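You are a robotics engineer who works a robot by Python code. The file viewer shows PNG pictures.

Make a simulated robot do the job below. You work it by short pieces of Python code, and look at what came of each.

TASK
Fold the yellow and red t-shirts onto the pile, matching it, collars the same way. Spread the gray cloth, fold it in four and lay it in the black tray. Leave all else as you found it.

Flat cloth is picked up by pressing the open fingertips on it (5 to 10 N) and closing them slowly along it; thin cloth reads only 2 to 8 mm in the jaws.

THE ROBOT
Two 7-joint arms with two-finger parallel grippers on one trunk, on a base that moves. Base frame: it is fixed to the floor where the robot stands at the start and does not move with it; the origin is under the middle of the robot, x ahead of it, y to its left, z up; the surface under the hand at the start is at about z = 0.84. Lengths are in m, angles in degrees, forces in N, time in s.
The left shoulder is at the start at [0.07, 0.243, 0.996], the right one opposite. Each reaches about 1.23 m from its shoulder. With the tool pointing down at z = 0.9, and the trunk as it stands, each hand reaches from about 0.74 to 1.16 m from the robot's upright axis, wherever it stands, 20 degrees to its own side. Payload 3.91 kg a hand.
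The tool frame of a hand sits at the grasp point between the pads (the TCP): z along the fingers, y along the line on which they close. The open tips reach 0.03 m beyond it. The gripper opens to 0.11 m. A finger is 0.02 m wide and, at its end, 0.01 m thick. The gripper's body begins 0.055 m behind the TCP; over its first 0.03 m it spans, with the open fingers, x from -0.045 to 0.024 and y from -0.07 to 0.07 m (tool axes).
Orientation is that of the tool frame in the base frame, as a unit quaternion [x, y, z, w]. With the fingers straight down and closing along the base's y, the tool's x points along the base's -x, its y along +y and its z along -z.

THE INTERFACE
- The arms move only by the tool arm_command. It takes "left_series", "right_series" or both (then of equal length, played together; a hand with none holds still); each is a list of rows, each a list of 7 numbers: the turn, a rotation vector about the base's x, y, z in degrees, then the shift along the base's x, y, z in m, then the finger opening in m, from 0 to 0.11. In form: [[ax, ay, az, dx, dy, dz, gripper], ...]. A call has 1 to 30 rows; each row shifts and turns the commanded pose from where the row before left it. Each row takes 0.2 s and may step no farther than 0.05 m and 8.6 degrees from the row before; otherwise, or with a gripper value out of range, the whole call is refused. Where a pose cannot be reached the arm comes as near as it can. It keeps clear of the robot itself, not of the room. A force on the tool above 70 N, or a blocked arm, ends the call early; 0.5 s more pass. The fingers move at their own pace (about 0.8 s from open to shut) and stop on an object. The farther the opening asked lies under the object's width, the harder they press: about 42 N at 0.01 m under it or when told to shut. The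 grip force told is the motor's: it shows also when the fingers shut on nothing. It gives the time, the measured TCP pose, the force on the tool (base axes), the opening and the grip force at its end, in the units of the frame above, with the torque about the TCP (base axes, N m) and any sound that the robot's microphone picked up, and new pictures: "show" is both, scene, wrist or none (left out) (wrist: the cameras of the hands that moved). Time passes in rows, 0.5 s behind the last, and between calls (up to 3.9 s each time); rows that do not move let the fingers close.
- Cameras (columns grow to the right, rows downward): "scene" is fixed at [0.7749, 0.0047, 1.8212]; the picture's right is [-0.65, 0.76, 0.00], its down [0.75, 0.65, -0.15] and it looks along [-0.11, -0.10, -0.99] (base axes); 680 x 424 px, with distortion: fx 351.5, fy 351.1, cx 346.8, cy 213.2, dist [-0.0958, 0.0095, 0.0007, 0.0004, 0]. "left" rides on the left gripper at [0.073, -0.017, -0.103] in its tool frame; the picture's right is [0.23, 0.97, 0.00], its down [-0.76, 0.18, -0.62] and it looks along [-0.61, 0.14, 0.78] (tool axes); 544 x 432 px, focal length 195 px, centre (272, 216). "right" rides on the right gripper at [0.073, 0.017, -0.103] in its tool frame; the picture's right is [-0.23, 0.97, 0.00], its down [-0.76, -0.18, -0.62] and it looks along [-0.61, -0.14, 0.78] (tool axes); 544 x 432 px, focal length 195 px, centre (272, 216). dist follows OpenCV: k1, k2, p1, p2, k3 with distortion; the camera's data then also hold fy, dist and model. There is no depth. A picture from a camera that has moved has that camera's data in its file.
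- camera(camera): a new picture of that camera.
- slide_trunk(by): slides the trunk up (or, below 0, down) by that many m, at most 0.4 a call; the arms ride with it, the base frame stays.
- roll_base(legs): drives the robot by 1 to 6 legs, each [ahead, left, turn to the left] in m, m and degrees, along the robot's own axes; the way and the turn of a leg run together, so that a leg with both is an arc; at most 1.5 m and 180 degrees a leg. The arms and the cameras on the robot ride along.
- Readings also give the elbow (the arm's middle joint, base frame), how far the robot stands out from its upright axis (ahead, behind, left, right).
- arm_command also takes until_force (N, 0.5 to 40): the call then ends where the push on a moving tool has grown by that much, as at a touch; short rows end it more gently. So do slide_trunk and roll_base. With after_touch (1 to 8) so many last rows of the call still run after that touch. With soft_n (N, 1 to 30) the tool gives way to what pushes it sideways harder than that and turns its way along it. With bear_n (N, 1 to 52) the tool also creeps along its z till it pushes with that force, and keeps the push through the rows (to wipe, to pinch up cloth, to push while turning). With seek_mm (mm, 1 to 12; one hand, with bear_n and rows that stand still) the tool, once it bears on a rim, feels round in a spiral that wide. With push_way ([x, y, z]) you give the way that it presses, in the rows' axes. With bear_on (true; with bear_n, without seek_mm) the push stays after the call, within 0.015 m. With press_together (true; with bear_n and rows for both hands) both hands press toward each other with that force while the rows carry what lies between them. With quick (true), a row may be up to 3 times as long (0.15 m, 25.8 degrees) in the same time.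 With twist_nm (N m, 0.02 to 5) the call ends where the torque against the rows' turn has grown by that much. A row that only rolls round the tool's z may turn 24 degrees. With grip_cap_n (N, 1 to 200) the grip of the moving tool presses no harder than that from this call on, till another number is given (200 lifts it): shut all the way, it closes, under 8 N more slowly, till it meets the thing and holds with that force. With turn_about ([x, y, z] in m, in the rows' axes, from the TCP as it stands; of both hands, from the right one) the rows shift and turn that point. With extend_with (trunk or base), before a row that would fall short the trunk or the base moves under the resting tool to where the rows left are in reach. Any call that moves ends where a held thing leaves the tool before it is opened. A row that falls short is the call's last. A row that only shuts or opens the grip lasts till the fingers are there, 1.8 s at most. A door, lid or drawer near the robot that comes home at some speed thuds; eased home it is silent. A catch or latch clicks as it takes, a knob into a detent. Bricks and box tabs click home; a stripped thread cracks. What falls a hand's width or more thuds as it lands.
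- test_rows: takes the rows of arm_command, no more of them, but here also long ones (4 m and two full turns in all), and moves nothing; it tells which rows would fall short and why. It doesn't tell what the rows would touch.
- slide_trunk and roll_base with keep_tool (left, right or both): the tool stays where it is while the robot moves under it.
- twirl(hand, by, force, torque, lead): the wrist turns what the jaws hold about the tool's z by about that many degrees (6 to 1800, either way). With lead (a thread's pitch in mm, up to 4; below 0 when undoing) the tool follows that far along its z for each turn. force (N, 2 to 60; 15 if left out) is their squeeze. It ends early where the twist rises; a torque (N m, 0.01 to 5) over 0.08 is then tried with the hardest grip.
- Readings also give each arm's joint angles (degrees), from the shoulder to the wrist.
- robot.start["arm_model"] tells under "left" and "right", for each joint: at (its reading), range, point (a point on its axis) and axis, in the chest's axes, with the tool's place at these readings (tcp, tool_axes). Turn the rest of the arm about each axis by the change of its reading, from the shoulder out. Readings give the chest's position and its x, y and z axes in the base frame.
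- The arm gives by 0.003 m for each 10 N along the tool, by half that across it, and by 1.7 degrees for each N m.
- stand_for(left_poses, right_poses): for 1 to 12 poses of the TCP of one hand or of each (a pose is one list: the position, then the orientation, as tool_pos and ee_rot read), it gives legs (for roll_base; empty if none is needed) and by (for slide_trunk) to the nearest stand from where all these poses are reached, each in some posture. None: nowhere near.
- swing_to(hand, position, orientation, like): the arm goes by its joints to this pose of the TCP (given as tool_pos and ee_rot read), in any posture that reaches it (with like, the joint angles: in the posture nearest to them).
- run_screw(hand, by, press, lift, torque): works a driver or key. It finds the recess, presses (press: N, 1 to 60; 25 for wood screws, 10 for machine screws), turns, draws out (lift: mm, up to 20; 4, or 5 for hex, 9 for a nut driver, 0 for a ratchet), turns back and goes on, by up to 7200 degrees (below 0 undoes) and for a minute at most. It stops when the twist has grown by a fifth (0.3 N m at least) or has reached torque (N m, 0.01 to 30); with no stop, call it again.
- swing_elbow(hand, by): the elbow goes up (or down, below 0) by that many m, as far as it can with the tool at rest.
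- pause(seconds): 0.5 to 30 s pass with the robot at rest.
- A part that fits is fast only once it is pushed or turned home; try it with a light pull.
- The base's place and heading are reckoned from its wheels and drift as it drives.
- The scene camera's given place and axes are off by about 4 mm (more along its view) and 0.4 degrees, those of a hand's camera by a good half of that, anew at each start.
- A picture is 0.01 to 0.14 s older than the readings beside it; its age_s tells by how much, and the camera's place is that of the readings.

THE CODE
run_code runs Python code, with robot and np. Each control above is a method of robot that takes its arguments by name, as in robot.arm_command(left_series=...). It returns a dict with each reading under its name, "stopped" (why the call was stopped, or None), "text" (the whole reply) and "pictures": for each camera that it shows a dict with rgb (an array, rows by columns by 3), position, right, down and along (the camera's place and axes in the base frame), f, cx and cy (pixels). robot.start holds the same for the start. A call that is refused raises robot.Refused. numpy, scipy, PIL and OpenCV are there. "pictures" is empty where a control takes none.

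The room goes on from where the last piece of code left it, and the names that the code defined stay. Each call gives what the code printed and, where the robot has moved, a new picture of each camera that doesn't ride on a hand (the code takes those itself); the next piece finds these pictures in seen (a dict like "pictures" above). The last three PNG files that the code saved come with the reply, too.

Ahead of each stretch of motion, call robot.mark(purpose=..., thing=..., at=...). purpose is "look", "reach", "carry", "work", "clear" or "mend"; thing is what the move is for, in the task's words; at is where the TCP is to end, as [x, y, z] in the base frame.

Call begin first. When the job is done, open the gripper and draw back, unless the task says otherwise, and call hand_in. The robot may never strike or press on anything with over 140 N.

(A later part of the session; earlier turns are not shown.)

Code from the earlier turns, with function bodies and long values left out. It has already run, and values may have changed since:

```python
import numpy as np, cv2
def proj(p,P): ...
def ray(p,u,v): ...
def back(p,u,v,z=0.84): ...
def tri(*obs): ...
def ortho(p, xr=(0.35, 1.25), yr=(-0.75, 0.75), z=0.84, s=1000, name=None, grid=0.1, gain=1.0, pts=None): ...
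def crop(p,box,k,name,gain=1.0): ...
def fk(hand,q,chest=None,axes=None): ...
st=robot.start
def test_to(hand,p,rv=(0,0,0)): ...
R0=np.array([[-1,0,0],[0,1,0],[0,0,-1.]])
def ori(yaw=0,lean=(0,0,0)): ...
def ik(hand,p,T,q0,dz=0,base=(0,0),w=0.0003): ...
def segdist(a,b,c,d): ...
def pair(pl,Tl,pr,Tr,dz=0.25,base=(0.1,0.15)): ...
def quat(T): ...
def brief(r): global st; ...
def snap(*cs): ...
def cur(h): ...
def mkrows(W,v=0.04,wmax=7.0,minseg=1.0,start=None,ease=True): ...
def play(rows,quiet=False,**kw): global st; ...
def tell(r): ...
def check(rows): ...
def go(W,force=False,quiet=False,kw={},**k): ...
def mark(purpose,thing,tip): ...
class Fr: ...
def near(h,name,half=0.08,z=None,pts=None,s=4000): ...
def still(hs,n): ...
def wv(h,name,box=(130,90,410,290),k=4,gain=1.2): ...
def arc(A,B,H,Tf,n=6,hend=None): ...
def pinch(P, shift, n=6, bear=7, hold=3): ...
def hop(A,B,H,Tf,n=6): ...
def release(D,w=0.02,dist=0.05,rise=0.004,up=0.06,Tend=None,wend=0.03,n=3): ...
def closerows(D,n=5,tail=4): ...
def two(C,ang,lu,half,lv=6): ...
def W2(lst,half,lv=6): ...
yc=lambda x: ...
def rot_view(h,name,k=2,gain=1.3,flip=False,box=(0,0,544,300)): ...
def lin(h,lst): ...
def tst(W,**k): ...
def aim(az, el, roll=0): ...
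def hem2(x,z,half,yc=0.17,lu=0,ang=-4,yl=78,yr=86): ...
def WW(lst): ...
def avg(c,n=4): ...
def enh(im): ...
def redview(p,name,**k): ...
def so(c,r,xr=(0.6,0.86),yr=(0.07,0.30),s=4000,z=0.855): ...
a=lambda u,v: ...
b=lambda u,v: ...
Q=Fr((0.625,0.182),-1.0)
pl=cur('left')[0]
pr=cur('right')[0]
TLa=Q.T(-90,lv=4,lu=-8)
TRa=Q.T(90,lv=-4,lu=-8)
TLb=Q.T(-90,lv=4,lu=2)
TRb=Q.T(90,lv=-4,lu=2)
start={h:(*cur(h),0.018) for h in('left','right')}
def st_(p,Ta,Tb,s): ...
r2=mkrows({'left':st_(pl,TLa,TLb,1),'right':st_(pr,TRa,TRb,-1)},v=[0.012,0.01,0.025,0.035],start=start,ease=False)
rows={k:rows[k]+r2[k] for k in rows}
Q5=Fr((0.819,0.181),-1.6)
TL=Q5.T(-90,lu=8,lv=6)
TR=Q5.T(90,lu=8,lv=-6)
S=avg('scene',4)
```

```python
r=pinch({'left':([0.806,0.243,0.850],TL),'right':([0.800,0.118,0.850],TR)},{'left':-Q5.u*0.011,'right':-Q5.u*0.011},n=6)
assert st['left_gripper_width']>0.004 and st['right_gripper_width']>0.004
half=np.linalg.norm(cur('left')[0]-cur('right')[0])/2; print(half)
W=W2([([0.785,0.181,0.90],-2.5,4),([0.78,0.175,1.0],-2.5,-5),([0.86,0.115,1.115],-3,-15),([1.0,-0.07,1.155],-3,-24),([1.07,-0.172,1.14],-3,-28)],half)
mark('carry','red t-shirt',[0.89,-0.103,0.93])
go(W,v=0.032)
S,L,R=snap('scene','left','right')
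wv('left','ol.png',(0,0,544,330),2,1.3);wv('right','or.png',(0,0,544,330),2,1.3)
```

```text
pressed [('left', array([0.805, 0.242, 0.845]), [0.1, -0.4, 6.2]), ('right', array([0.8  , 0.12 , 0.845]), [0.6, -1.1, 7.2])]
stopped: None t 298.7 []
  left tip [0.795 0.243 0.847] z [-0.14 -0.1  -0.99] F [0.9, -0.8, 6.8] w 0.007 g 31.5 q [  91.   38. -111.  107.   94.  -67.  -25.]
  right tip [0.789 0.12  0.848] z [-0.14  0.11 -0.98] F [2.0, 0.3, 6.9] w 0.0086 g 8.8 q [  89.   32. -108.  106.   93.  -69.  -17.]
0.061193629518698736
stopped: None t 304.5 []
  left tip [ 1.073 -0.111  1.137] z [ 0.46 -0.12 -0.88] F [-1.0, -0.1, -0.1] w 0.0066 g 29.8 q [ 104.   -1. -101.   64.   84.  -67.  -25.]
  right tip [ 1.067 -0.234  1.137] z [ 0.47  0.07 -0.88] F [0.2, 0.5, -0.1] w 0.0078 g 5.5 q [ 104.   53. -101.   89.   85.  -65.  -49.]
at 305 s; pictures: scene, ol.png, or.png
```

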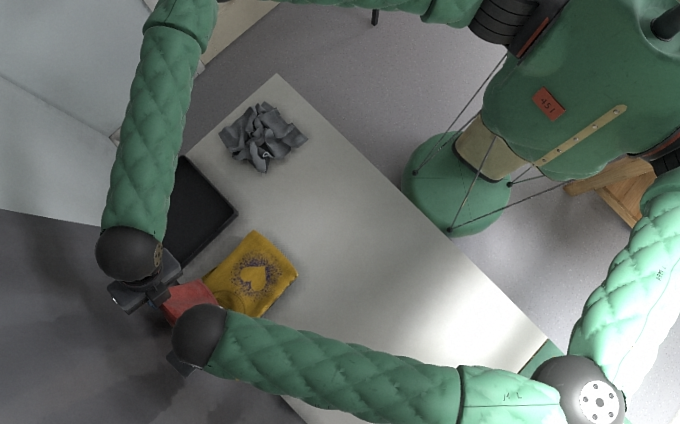

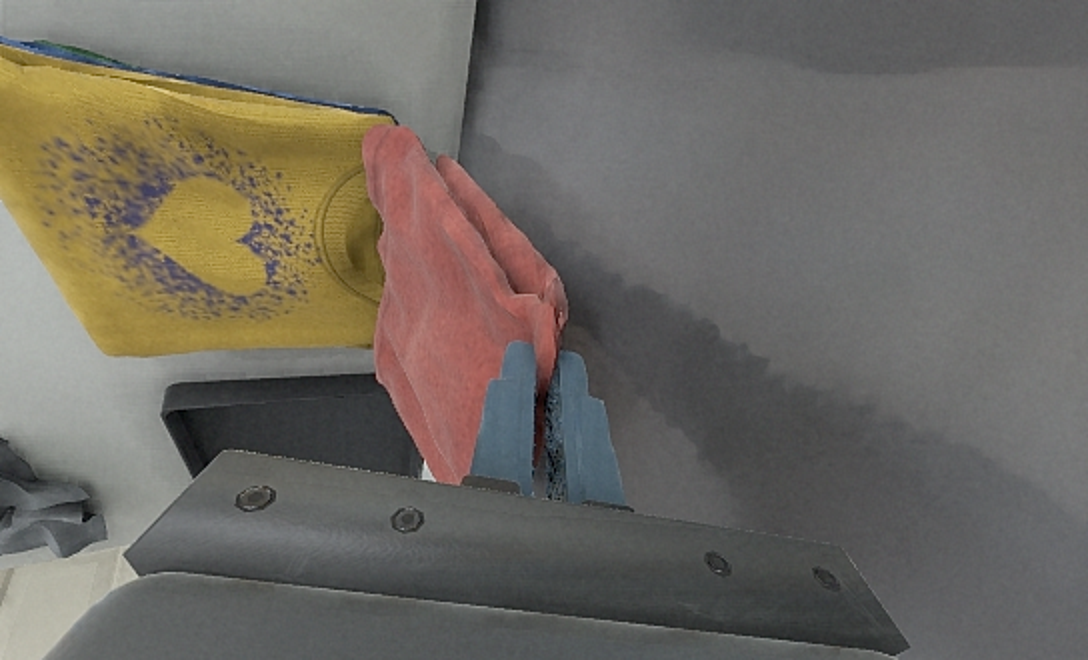

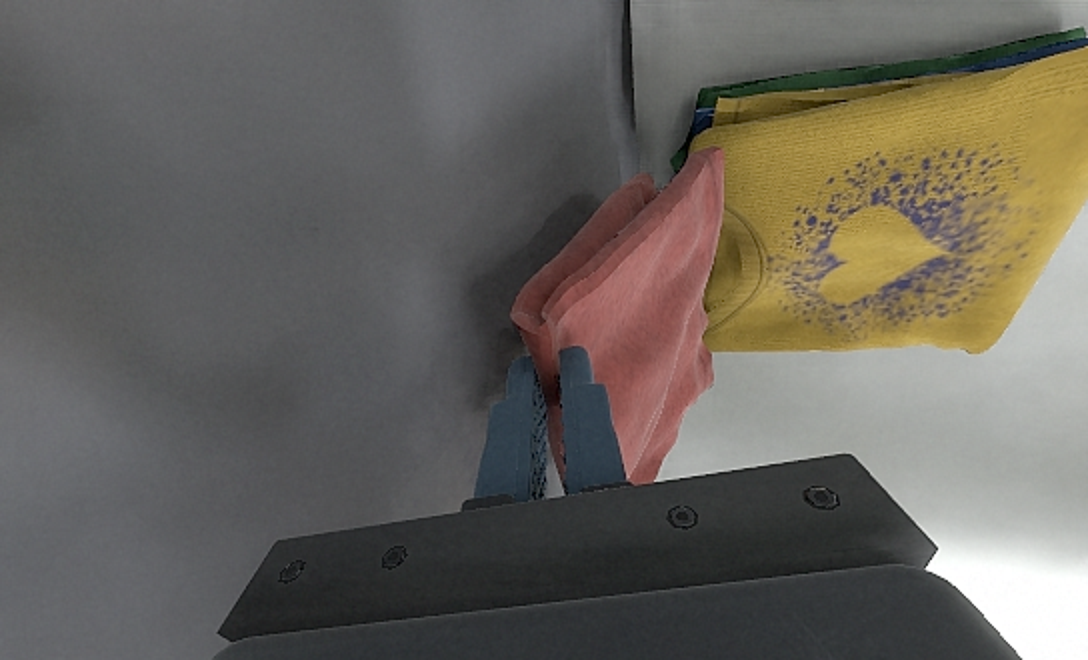

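```python
print('hemL',tri((L,368/2,135/2),(R,712/2,383/2)))
print('hemR',tri((L,377/2,372/2),(R,720/2,150/2)))
print('heart tip',tri((L,130/2,229/2),(R,950/2,254/2)))
print('heart notch',tri((L,238/2,240/2),(R,838/2,262/2)))
print('neck',tri((L,318/2,232/2),(R,764/2,262/2)))
print('nearR',tri((L,105/2,354/2),(R,1095/2,45/2)))
print('shoulderL',[back(L,443/2,157/2,z) for z in (0.95,0.96)],'shR',[back(R,647/2,176/2,z) for z in (0.95,0.96)])
ortho(R,xr=(0.84,1.12),yr=(-0.3,-0.04),s=3000,name='or.png',grid=0.02,z=0.903,gain=1.2)
ortho(L,xr=(0.84,1.12),yr=(-0.3,-0.04),s=3000,name='ol.png',grid=0.02,z=0.903,gain=1.2)
```

```text
hemL (array([ 1.041, -0.082,  0.957]), [array([-1.7, -0.4]), array([-1.1, -0. ])])
hemR (array([ 1.033, -0.252,  0.953]), [array([ 0.4, -0. ]), array([ 0.6, -0.1])])
heart tip (array([ 0.907, -0.157,  0.908]), [array([-0.5, -0. ]), array([-0.4, -0. ])])
heart notch (array([ 0.962, -0.16 ,  0.913]), [array([1.7, 0. ]), array([ 1.6, -0. ])])
neck (array([ 1.01 , -0.159,  0.9  ]), [array([0.6, 0. ]), array([ 0.5, -0.1])])
nearR (array([ 0.871, -0.246,  0.904]), [array([12.1, -1.4]), array([21.2, -1.8])])
shoulderL [array([ 1.087, -0.09 ,  0.95 ]), array([ 1.084, -0.088,  0.96 ])] shR [array([ 1.078, -0.246,  0.95 ]), array([ 1.075, -0.248,  0.96 ])]
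at 305 s; pictures: or.png, ol.png
```

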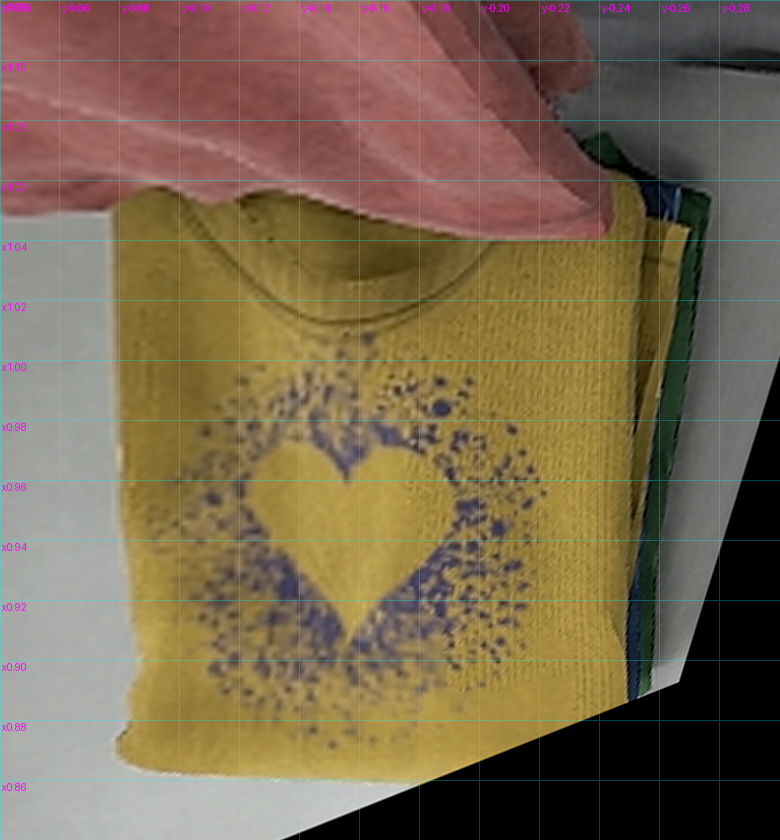

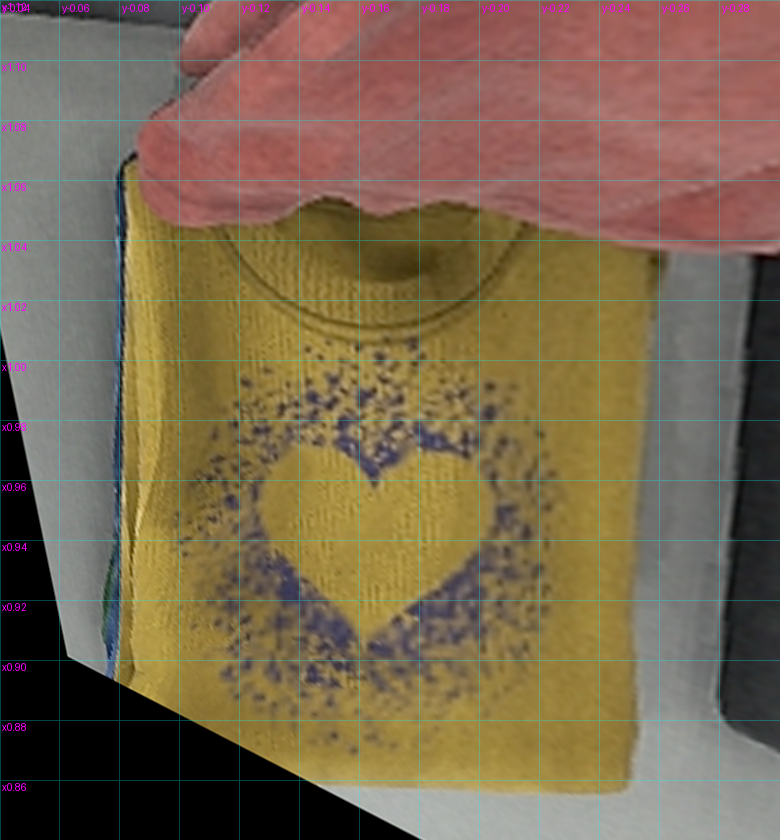

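```python
yc=lambda x:-0.163-0.04*(x-0.876)
pth=[(1.086,1.098,-33),(1.089,1.077,-35),(1.04,1.069,-35),(0.99,1.038,-35),(0.948,0.995,-35),(0.922,0.963,-37)]
go(W2([([x,yc(x),z],-3,lu) for x,z,lu in pth],half),v=0.02)
S,L,R=snap('scene','left','right')
wv('left','ol.png',(100,50,444,280),3,1.3);wv('right','or.png',(100,50,444,280),3,1.3)
ortho(S,xr=(0.8,1.15),yr=(-0.35,0.05),s=2000,name='o.png',grid=0.05,z=0.92,gain=1.2)
```

```text
stopped: None t 313.3 []
  left tip [ 0.924 -0.103  0.963] z [ 0.6  -0.13 -0.79] F [-0.6, 0.3, 0.2] w 0.0066 g 29.6 q [ 100.    4. -113.   93.   58.  -62.   11.]
  right tip [ 0.918 -0.225  0.963] z [ 0.61  0.07 -0.79] F [0.4, 0.4, -0.3] w 0.0078 g 5.8 q [  95.   66. -107.  114.   55.  -52.  -25.]
at 314 s; pictures: scene, ol.png, or.png, o.png
```

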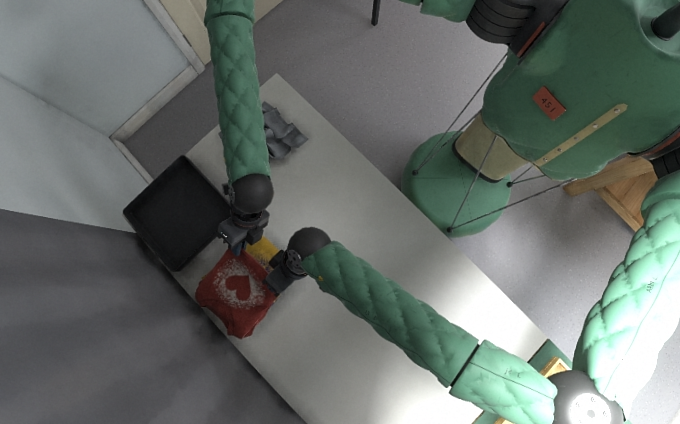

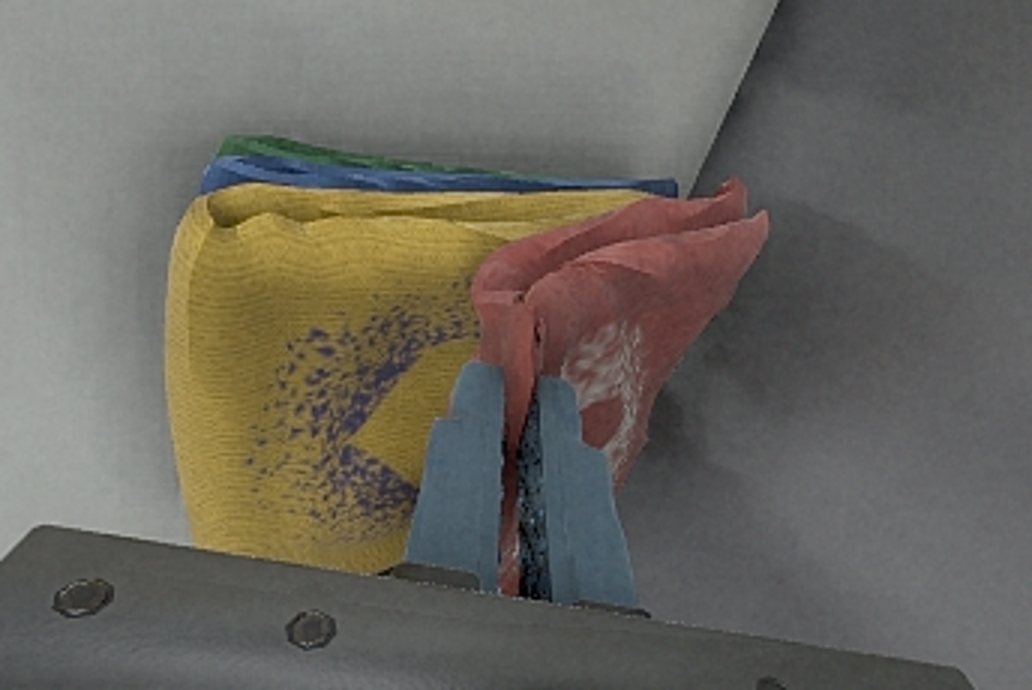

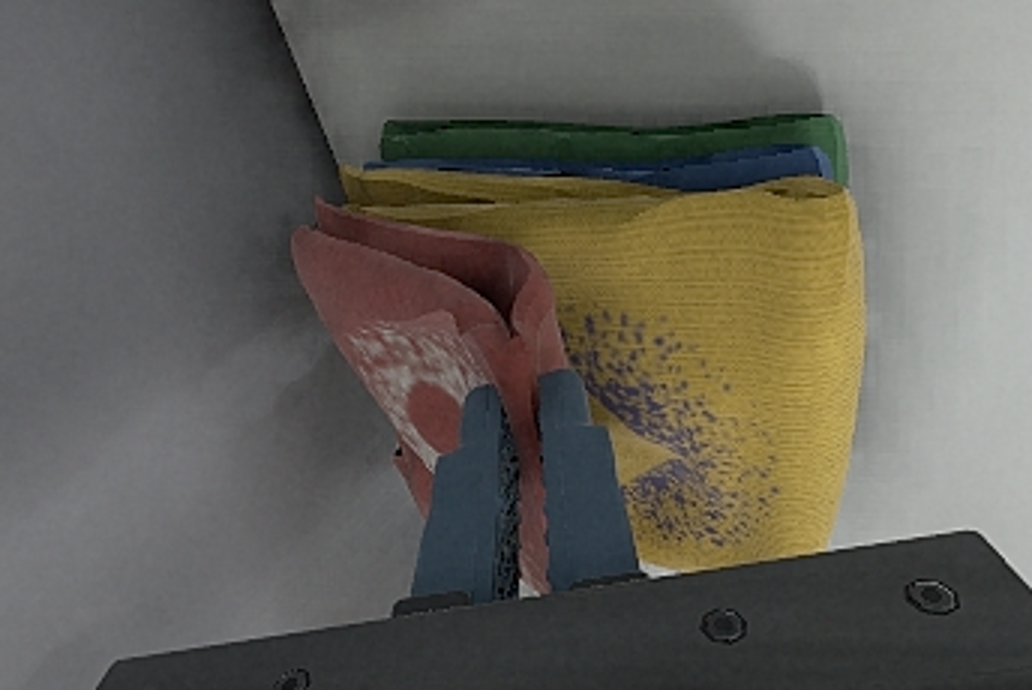

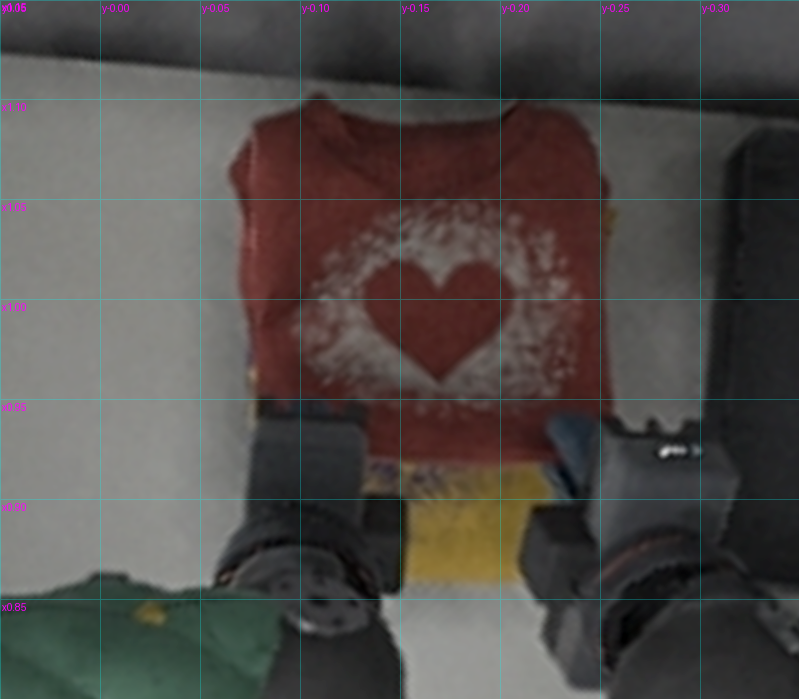

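```python
pth=[(0.903,0.942,-39),(0.886,0.925,-40)]
go(W2([([x,yc(x),z],-3,lu) for x,z,lu in pth],half),v=0.014)
S,L,R=snap('scene','left','right')
wv('left','ol.png',(100,50,444,280),3,1.3);wv('right','or.png',(100,50,444,280),3,1.3)
ortho(S,xr=(0.8,1.15),yr=(-0.35,0.05),s=2000,name='o.png',grid=0.05,z=0.92,gain=1.2)
```

```text
stopped: None t 319.2 []
  left tip [ 0.889 -0.102  0.925] z [ 0.63 -0.13 -0.76] F [-0.6, 0.2, 0.4] w 0.0066 g 29.3 q [  99.    3. -115.   97.   51.  -64.   18.]
  right tip [ 0.883 -0.224  0.926] z [ 0.65  0.06 -0.76] F [0.4, 0.6, -0.1] w 0.0078 g 5.9 q [  90.   68. -107.  119.   44.  -51.  -18.]
at 320 s; pictures: scene, ol.png, or.png, o.png
```

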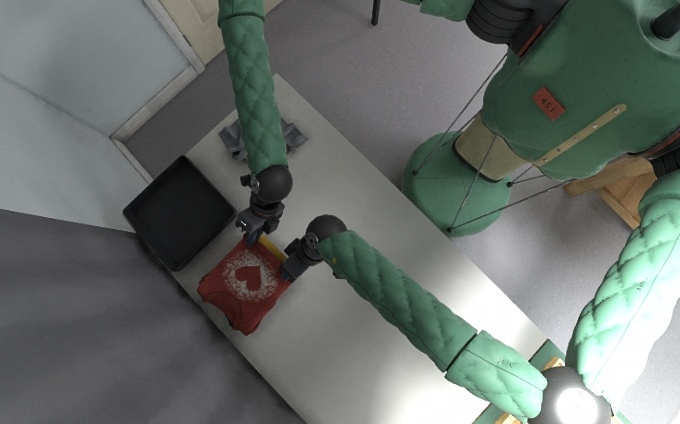

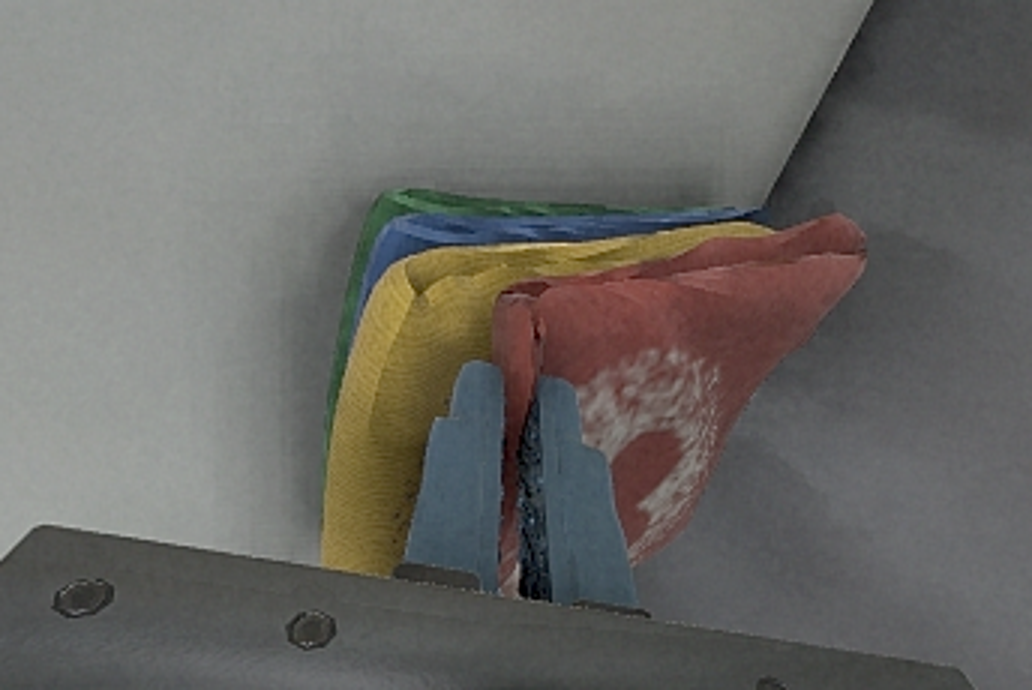

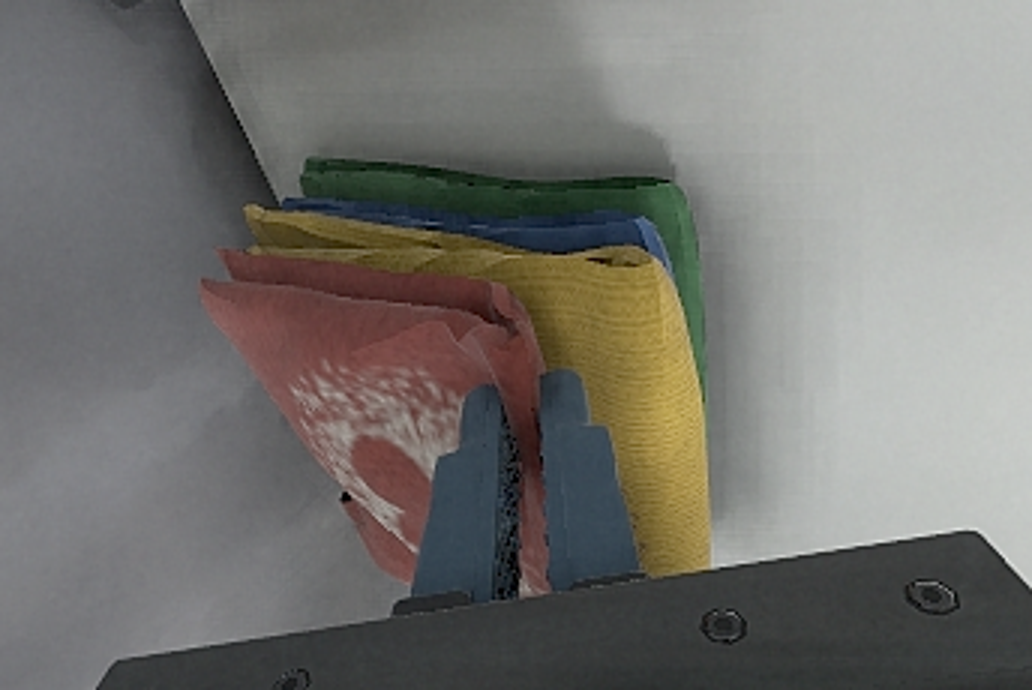

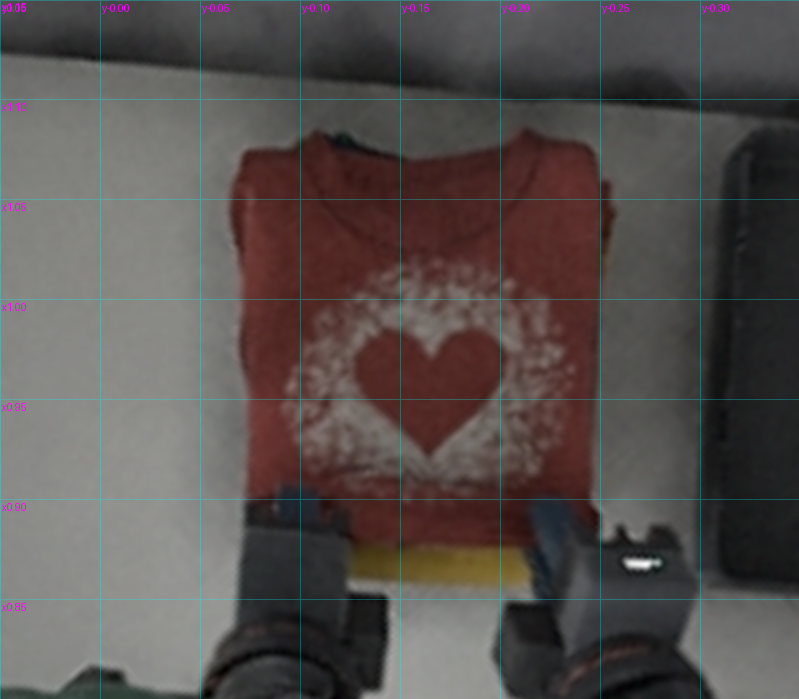

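```python
mark('clear','red t-shirt',[0.80,-0.10,0.99])
P=Fr((0,0),-3)
pl=cur('left')[0];pr=cur('right')[0]
rows={h+'_series':[[0,0,0,0,0,0,0.023]]*3 for h in('left','right')}
start={h:(*cur(h),0.023) for h in('left','right')}
r2=mkrows({'left':[(pl-P.u*0.04+[0,0,0.005],None,None),(pl-P.u*0.07+[0,0.01,0.05],None,0.03)],
           'right':[(pr-P.u*0.04+[0,0,0.005],None,None),(pr-P.u*0.07+[0,-0.025,0.05],None,0.03)]},v=[0.016,0.03],start=start,ease=False)
rows={k:rows[k]+r2[k] for k in rows}
assert check(rows); play(rows,quiet=True)
La,Ra=snap('left','right')
mark('reach','gray cloth',[0.66,-0.48,1.0])
go({'left':[([0.74,-0.13,0.99],ori(-75,(0,-15,0)),0.04),([0.64,-0.20,0.98],ori(-55),0.04)],'right':[([0.74,-0.38,1.0],ori(75,(0,-15,0)),0.06),([0.65,-0.50,0.99],ori(55),0.06)]},v=0.04)
S=avg('scene',4);L=avg('left',2);R=avg('right',2)
ortho(S,xr=(0.8,1.15),yr=(-0.35,0.05),s=2000,name='o.png',grid=0.05,z=0.92,gain=1.2)
ortho(R,xr=(0.52,0.80),yr=(-0.58,-0.28),s=3500,name='or.png',grid=0.02,z=0.85,gain=1.2)
wv('left','ol.png',(0,0,544,330),2,1.3)
```

```text
stopped: None t 326.1 []
  left tip [ 0.641 -0.2    0.978] z [-0.  0. -1.] F [-0.8, 0.3, -0.1] w 0.0386 g 0.0 q [ 94.  -6. -98.  97.  93. -81.  48.]
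  right tip [ 0.651 -0.499  0.989] z [ 0. -0. -1.] F [-0.2, -0.2, -0.3] w 0.0597 g 0.1 q [  98.   95. -101.  116.   88.  -87.  -34.]
at 326 s; pictures: scene, o.png, or.png, ol.png
```

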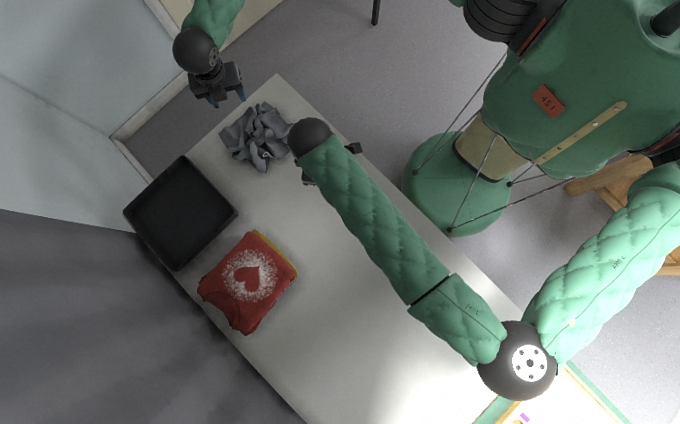

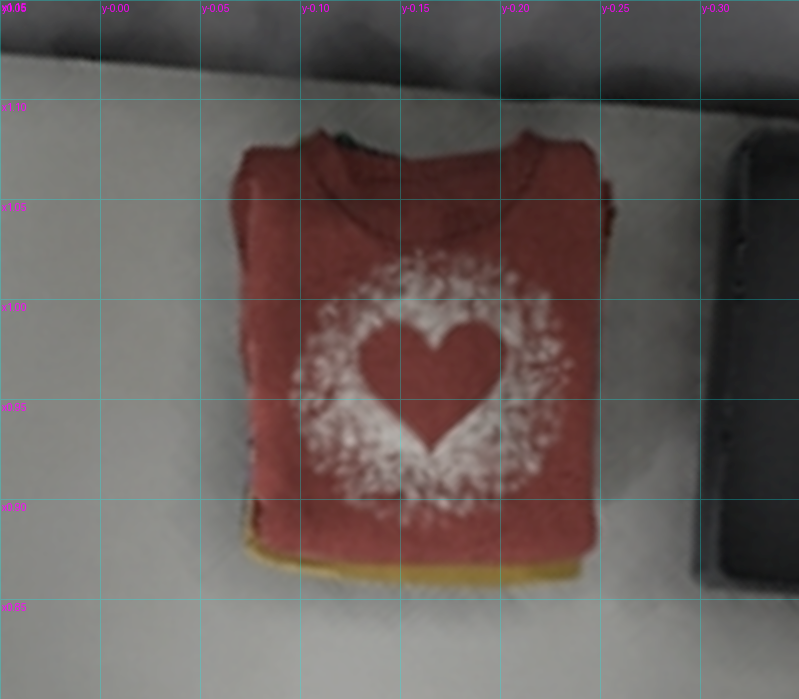

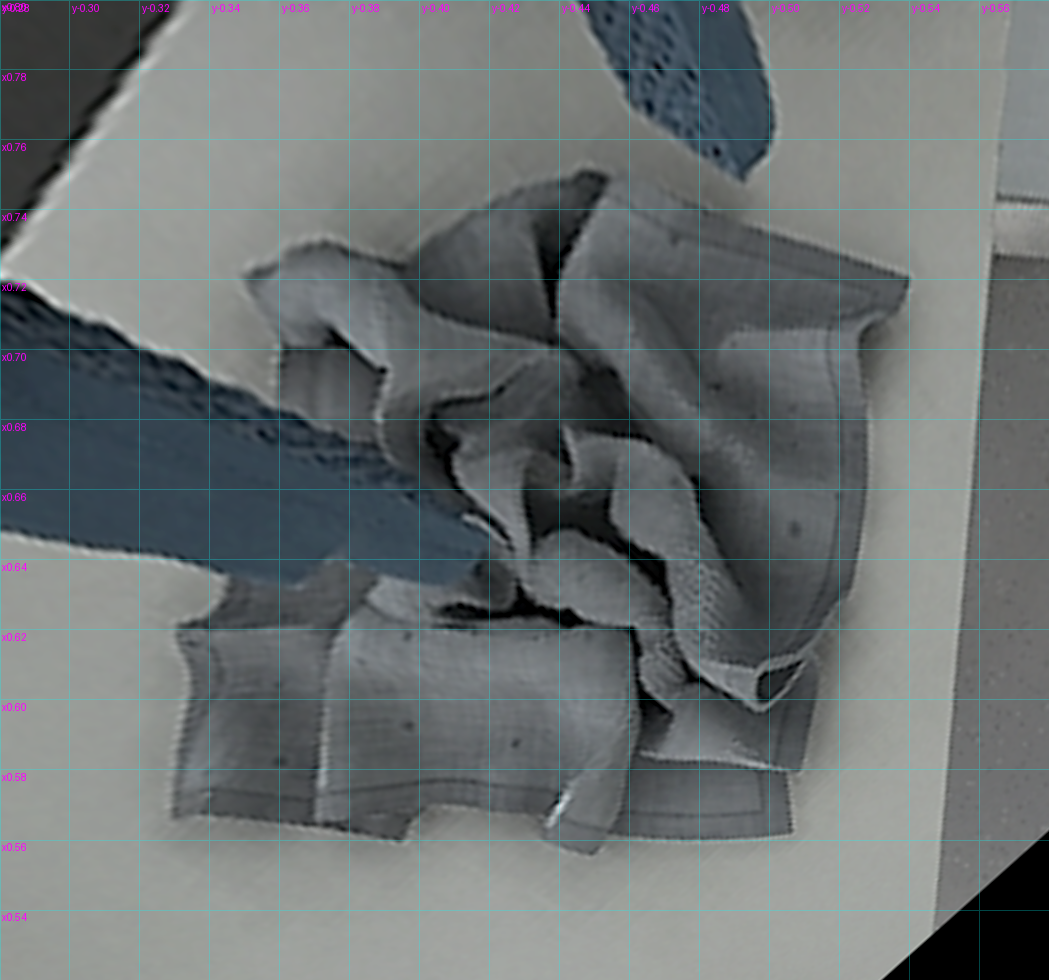

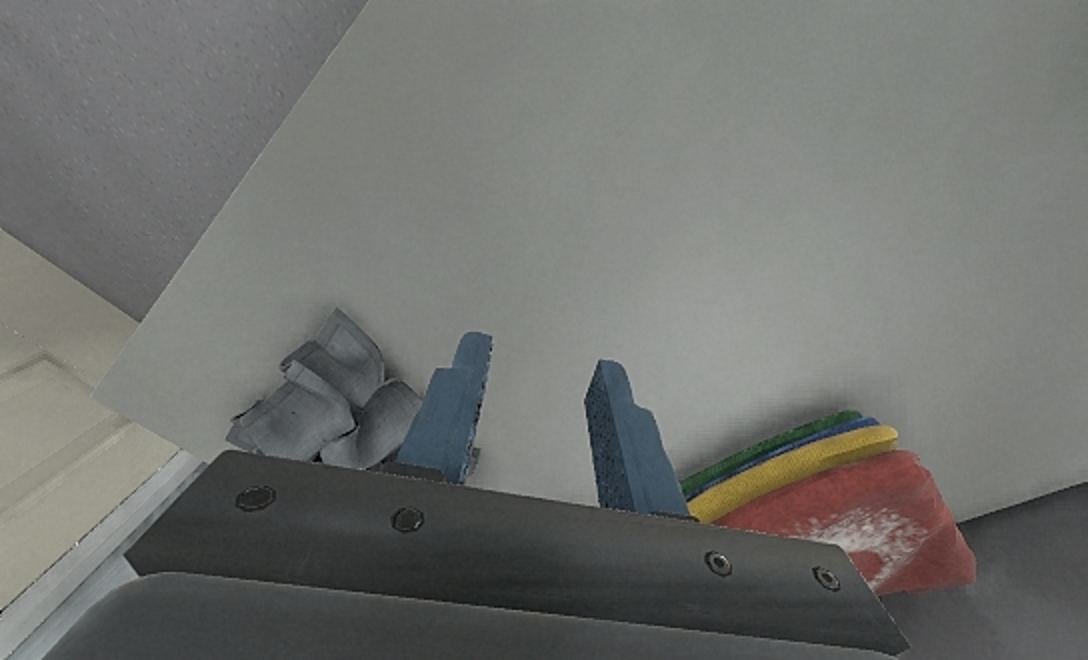

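```python
print(cur('left'),cur('right'))
```

```text
(array([ 0.641, -0.2  ,  0.978]), array([[-0.571,  0.821, -0.004],
       [ 0.821,  0.571,  0.   ],
       [ 0.003, -0.004, -1.   ]])) (array([ 0.651, -0.499,  0.989]), array([[-0.577, -0.817,  0.004],
       [-0.817,  0.577, -0.003],
       [ 0.   , -0.004, -1.   ]]))
at 326 s; pictures: none, as the robot has not moved
```

```python
ps=avg('scene',6); pl=avg('left',4); pr=avg('right',4)
ortho(ps,xr=(0.45,1.2),yr=(-0.7,0.6),z=0.84,s=1000,name='a.png',grid=0.1,gain=1.3)
ortho(pr,xr=(0.5,0.8),yr=(-0.6,-0.26),z=0.845,s=3000,name='b.png',grid=0.02,gain=1.2)
ortho(pl,xr=(0.5,0.8),yr=(-0.6,-0.26),z=0.845,s=3000,name='c.png',grid=0.02,gain=1.2)
print(R0)
print(st['text'])
```

```text
[[-1.  0.  0.]
 [ 0.  1.  0.]
 [ 0.  0. -1.]]
clock: 326.1
left_tool_pos: [0.6408, -0.1997, 1.0079]
left_ee_rot: [0.463, 0.886, -0.001, -0.002]
left_ft_force: [-0.8, 0.3, -0.1]
left_ft_torque: [-0.06, -0.11, 0.01]
left_gripper_width: 0.0386
left_grip_force: 0.0
left_joint angles: [94.2, -6.0, -98.0, 97.0, 92.9, -80.9, 47.5]
left_elbow: [0.704, 0.298, 1.279]
right_tool_pos: [0.6513, -0.4992, 1.0185]
right_ee_rot: [-0.46, 0.888, -0.002, 0.001]
right_ft_force: [-0.2, -0.2, -0.3]
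right_ft_torque: [0.03, -0.06, -0.01]
right_gripper_width: 0.0597
right_grip_force: 0.1
right_joint angles: [98.3, 94.7, -101.0, 115.8, 87.5, -87.4, -33.8]
right_elbow: [0.162, -0.635, 1.237]
left joints allow a turn about the tool's z of: [210.0, -120.0]
right joints allow a turn about the tool's z of: [200.0, -130.0]
trunk travel left (down, up): [-0.691, 0.249]
robot x, y, heading: [0.1005, 0.1513, -0.3]
stands out: [0.69, 0.27, 0.31, 0.87]
chest position: [0.1106, 0.1413, 1.2447]
chest axes: [[1.0, -0.0021, -0.0075], [0.0021, 1.0, 0.0065], [0.0075, -0.0065, 1.0]]
at 326 s; pictures: a.png, b.png, c.png
```

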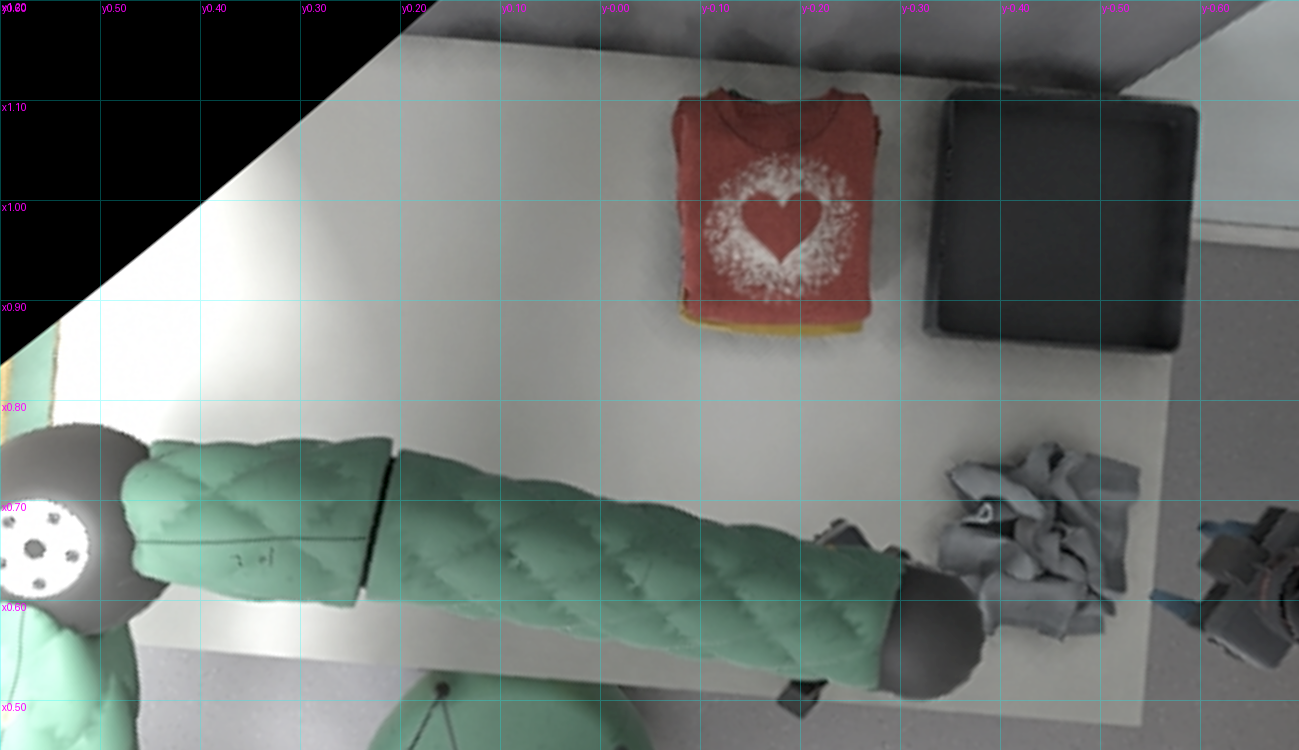

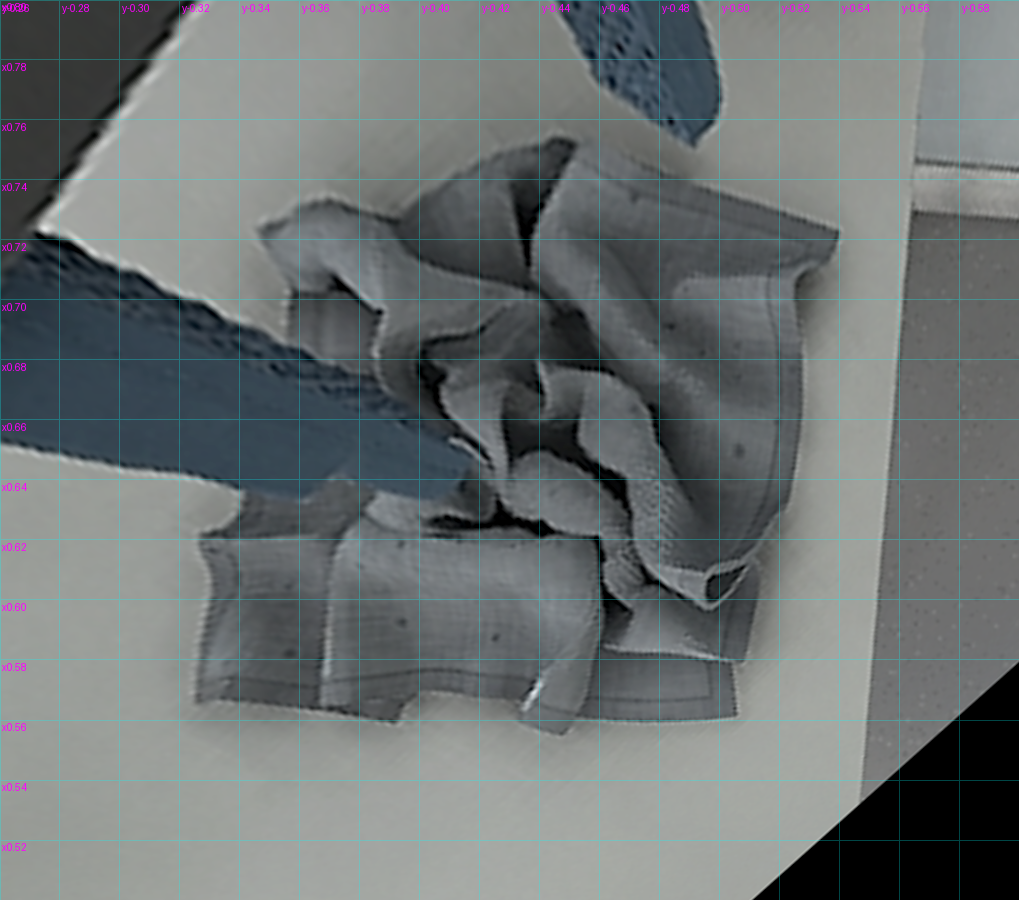

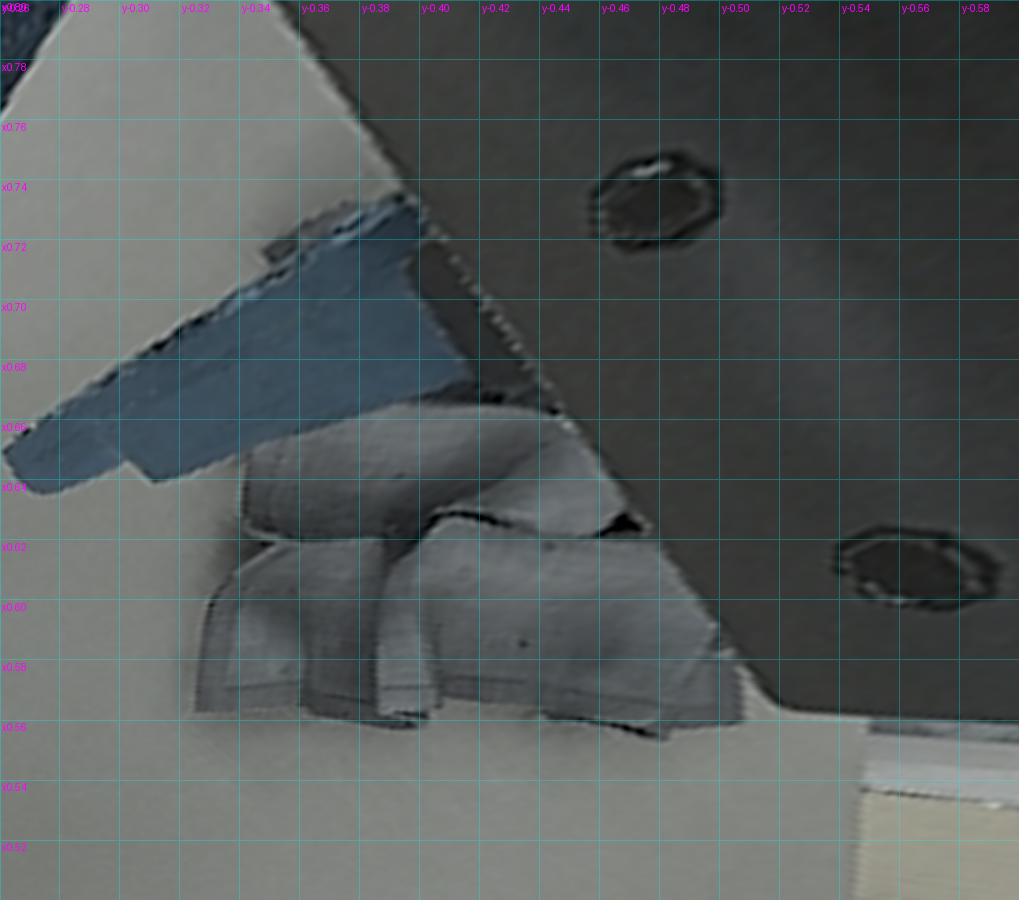

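```python
PL=np.array([0.579,-0.339,0.848]); PR=np.array([0.567,-0.491,0.848])
TL=ori(-90); TR=ori(0)
mark('reach','gray cloth',PR)
r=go({'left':[(PL+[0.004,0.012,0.06],ori(-86),0.028),(PL+[0,0,0.017],TL,0.026)],
      'right':[(PR+[0.006,0,0.06],ori(6),0.028),(PR+[0,0,0.017],TR,0.026)]},v=0.035)
avg('left',3);avg('right',3)
near('left','a.png',half=0.06,z=0.842,s=5000);near('right','b.png',half=0.06,z=0.842,s=5000)
```

```text
stopped: None t 328.8 []
  left tip [ 0.579 -0.339  0.865] z [ 0.  0. -1.] F [-0.9, 0.0, -0.1] w 0.0277 g 0.0 q [  86.  -23. -104.   81.   88.  -77.   14.]
  right tip [ 0.567 -0.491  0.866] z [-0.01  0.   -1.  ] F [0.1, -0.1, -0.5] w 0.025 g 0.2 q [  96.  101. -113.  122.   79.  -76.   22.]
at 329 s; pictures: scene, a.png, b.png
```

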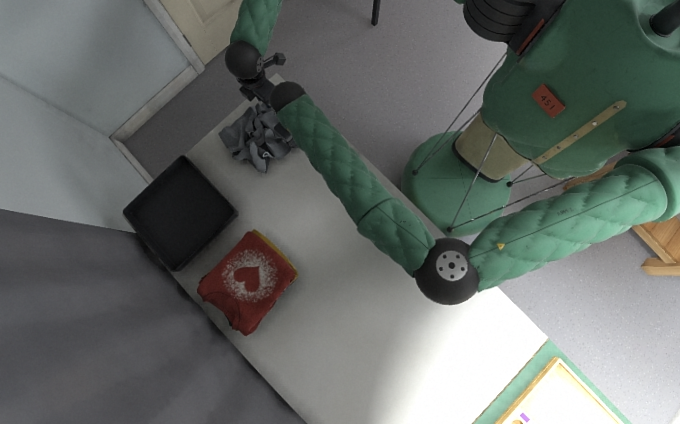

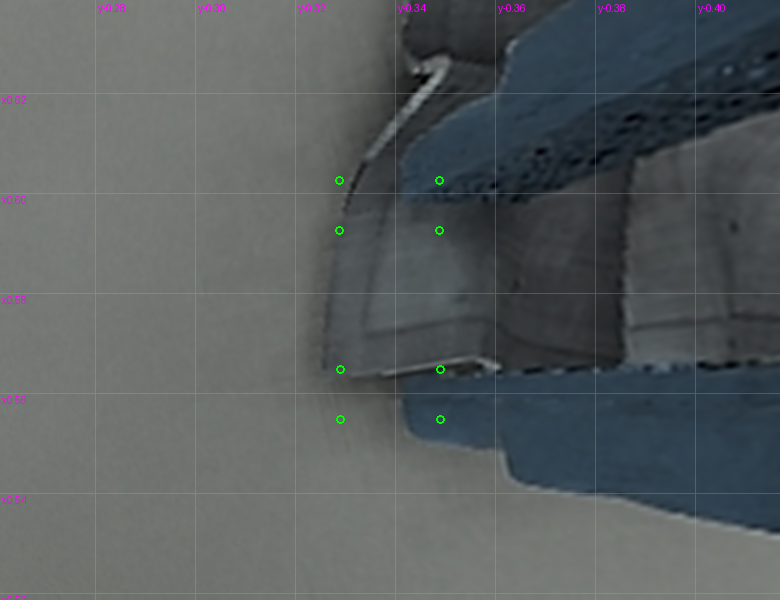

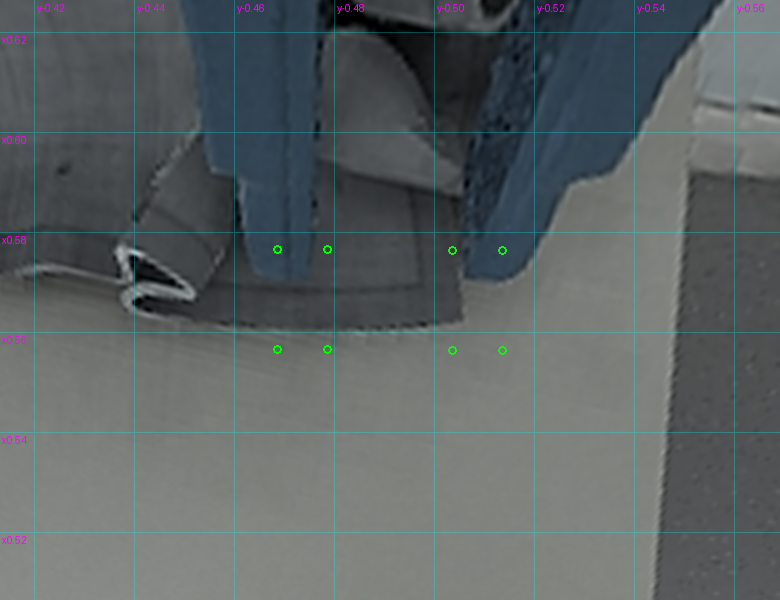

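```python
PL=np.array([0.580,-0.339,0.846]); PR=np.array([0.568,-0.491,0.846])
r=pinch({'left':(PL,TL),'right':(PR,TR)},{'left':[0.008,0,0],'right':[0,0.008,0]},n=5)
avg('left',3);avg('right',3)
wv('left','a.png');wv('right','b.png')
```

```text
pressed [('left', array([ 0.58 , -0.339,  0.841]), [0.1, -0.1, 5.5]), ('right', array([ 0.568, -0.491,  0.842]), [1.2, -0.3, 6.0])]
stopped: None t 332.4 []
  left tip [ 0.587 -0.339  0.841] z [ 0.  0. -1.] F [-2.1, -0.5, 6.8] w 0.0062 g 5.4 q [  85.  -23. -105.   79.   87.  -76.   13.]
  right tip [ 0.569 -0.483  0.842] z [ 0. -0. -1.] F [-0.4, -1.5, 6.9] w 0.0086 g 13.9 q [  94.  100. -114.  122.   78.  -72.   24.]
at 332 s; pictures: scene, a.png, b.png
```

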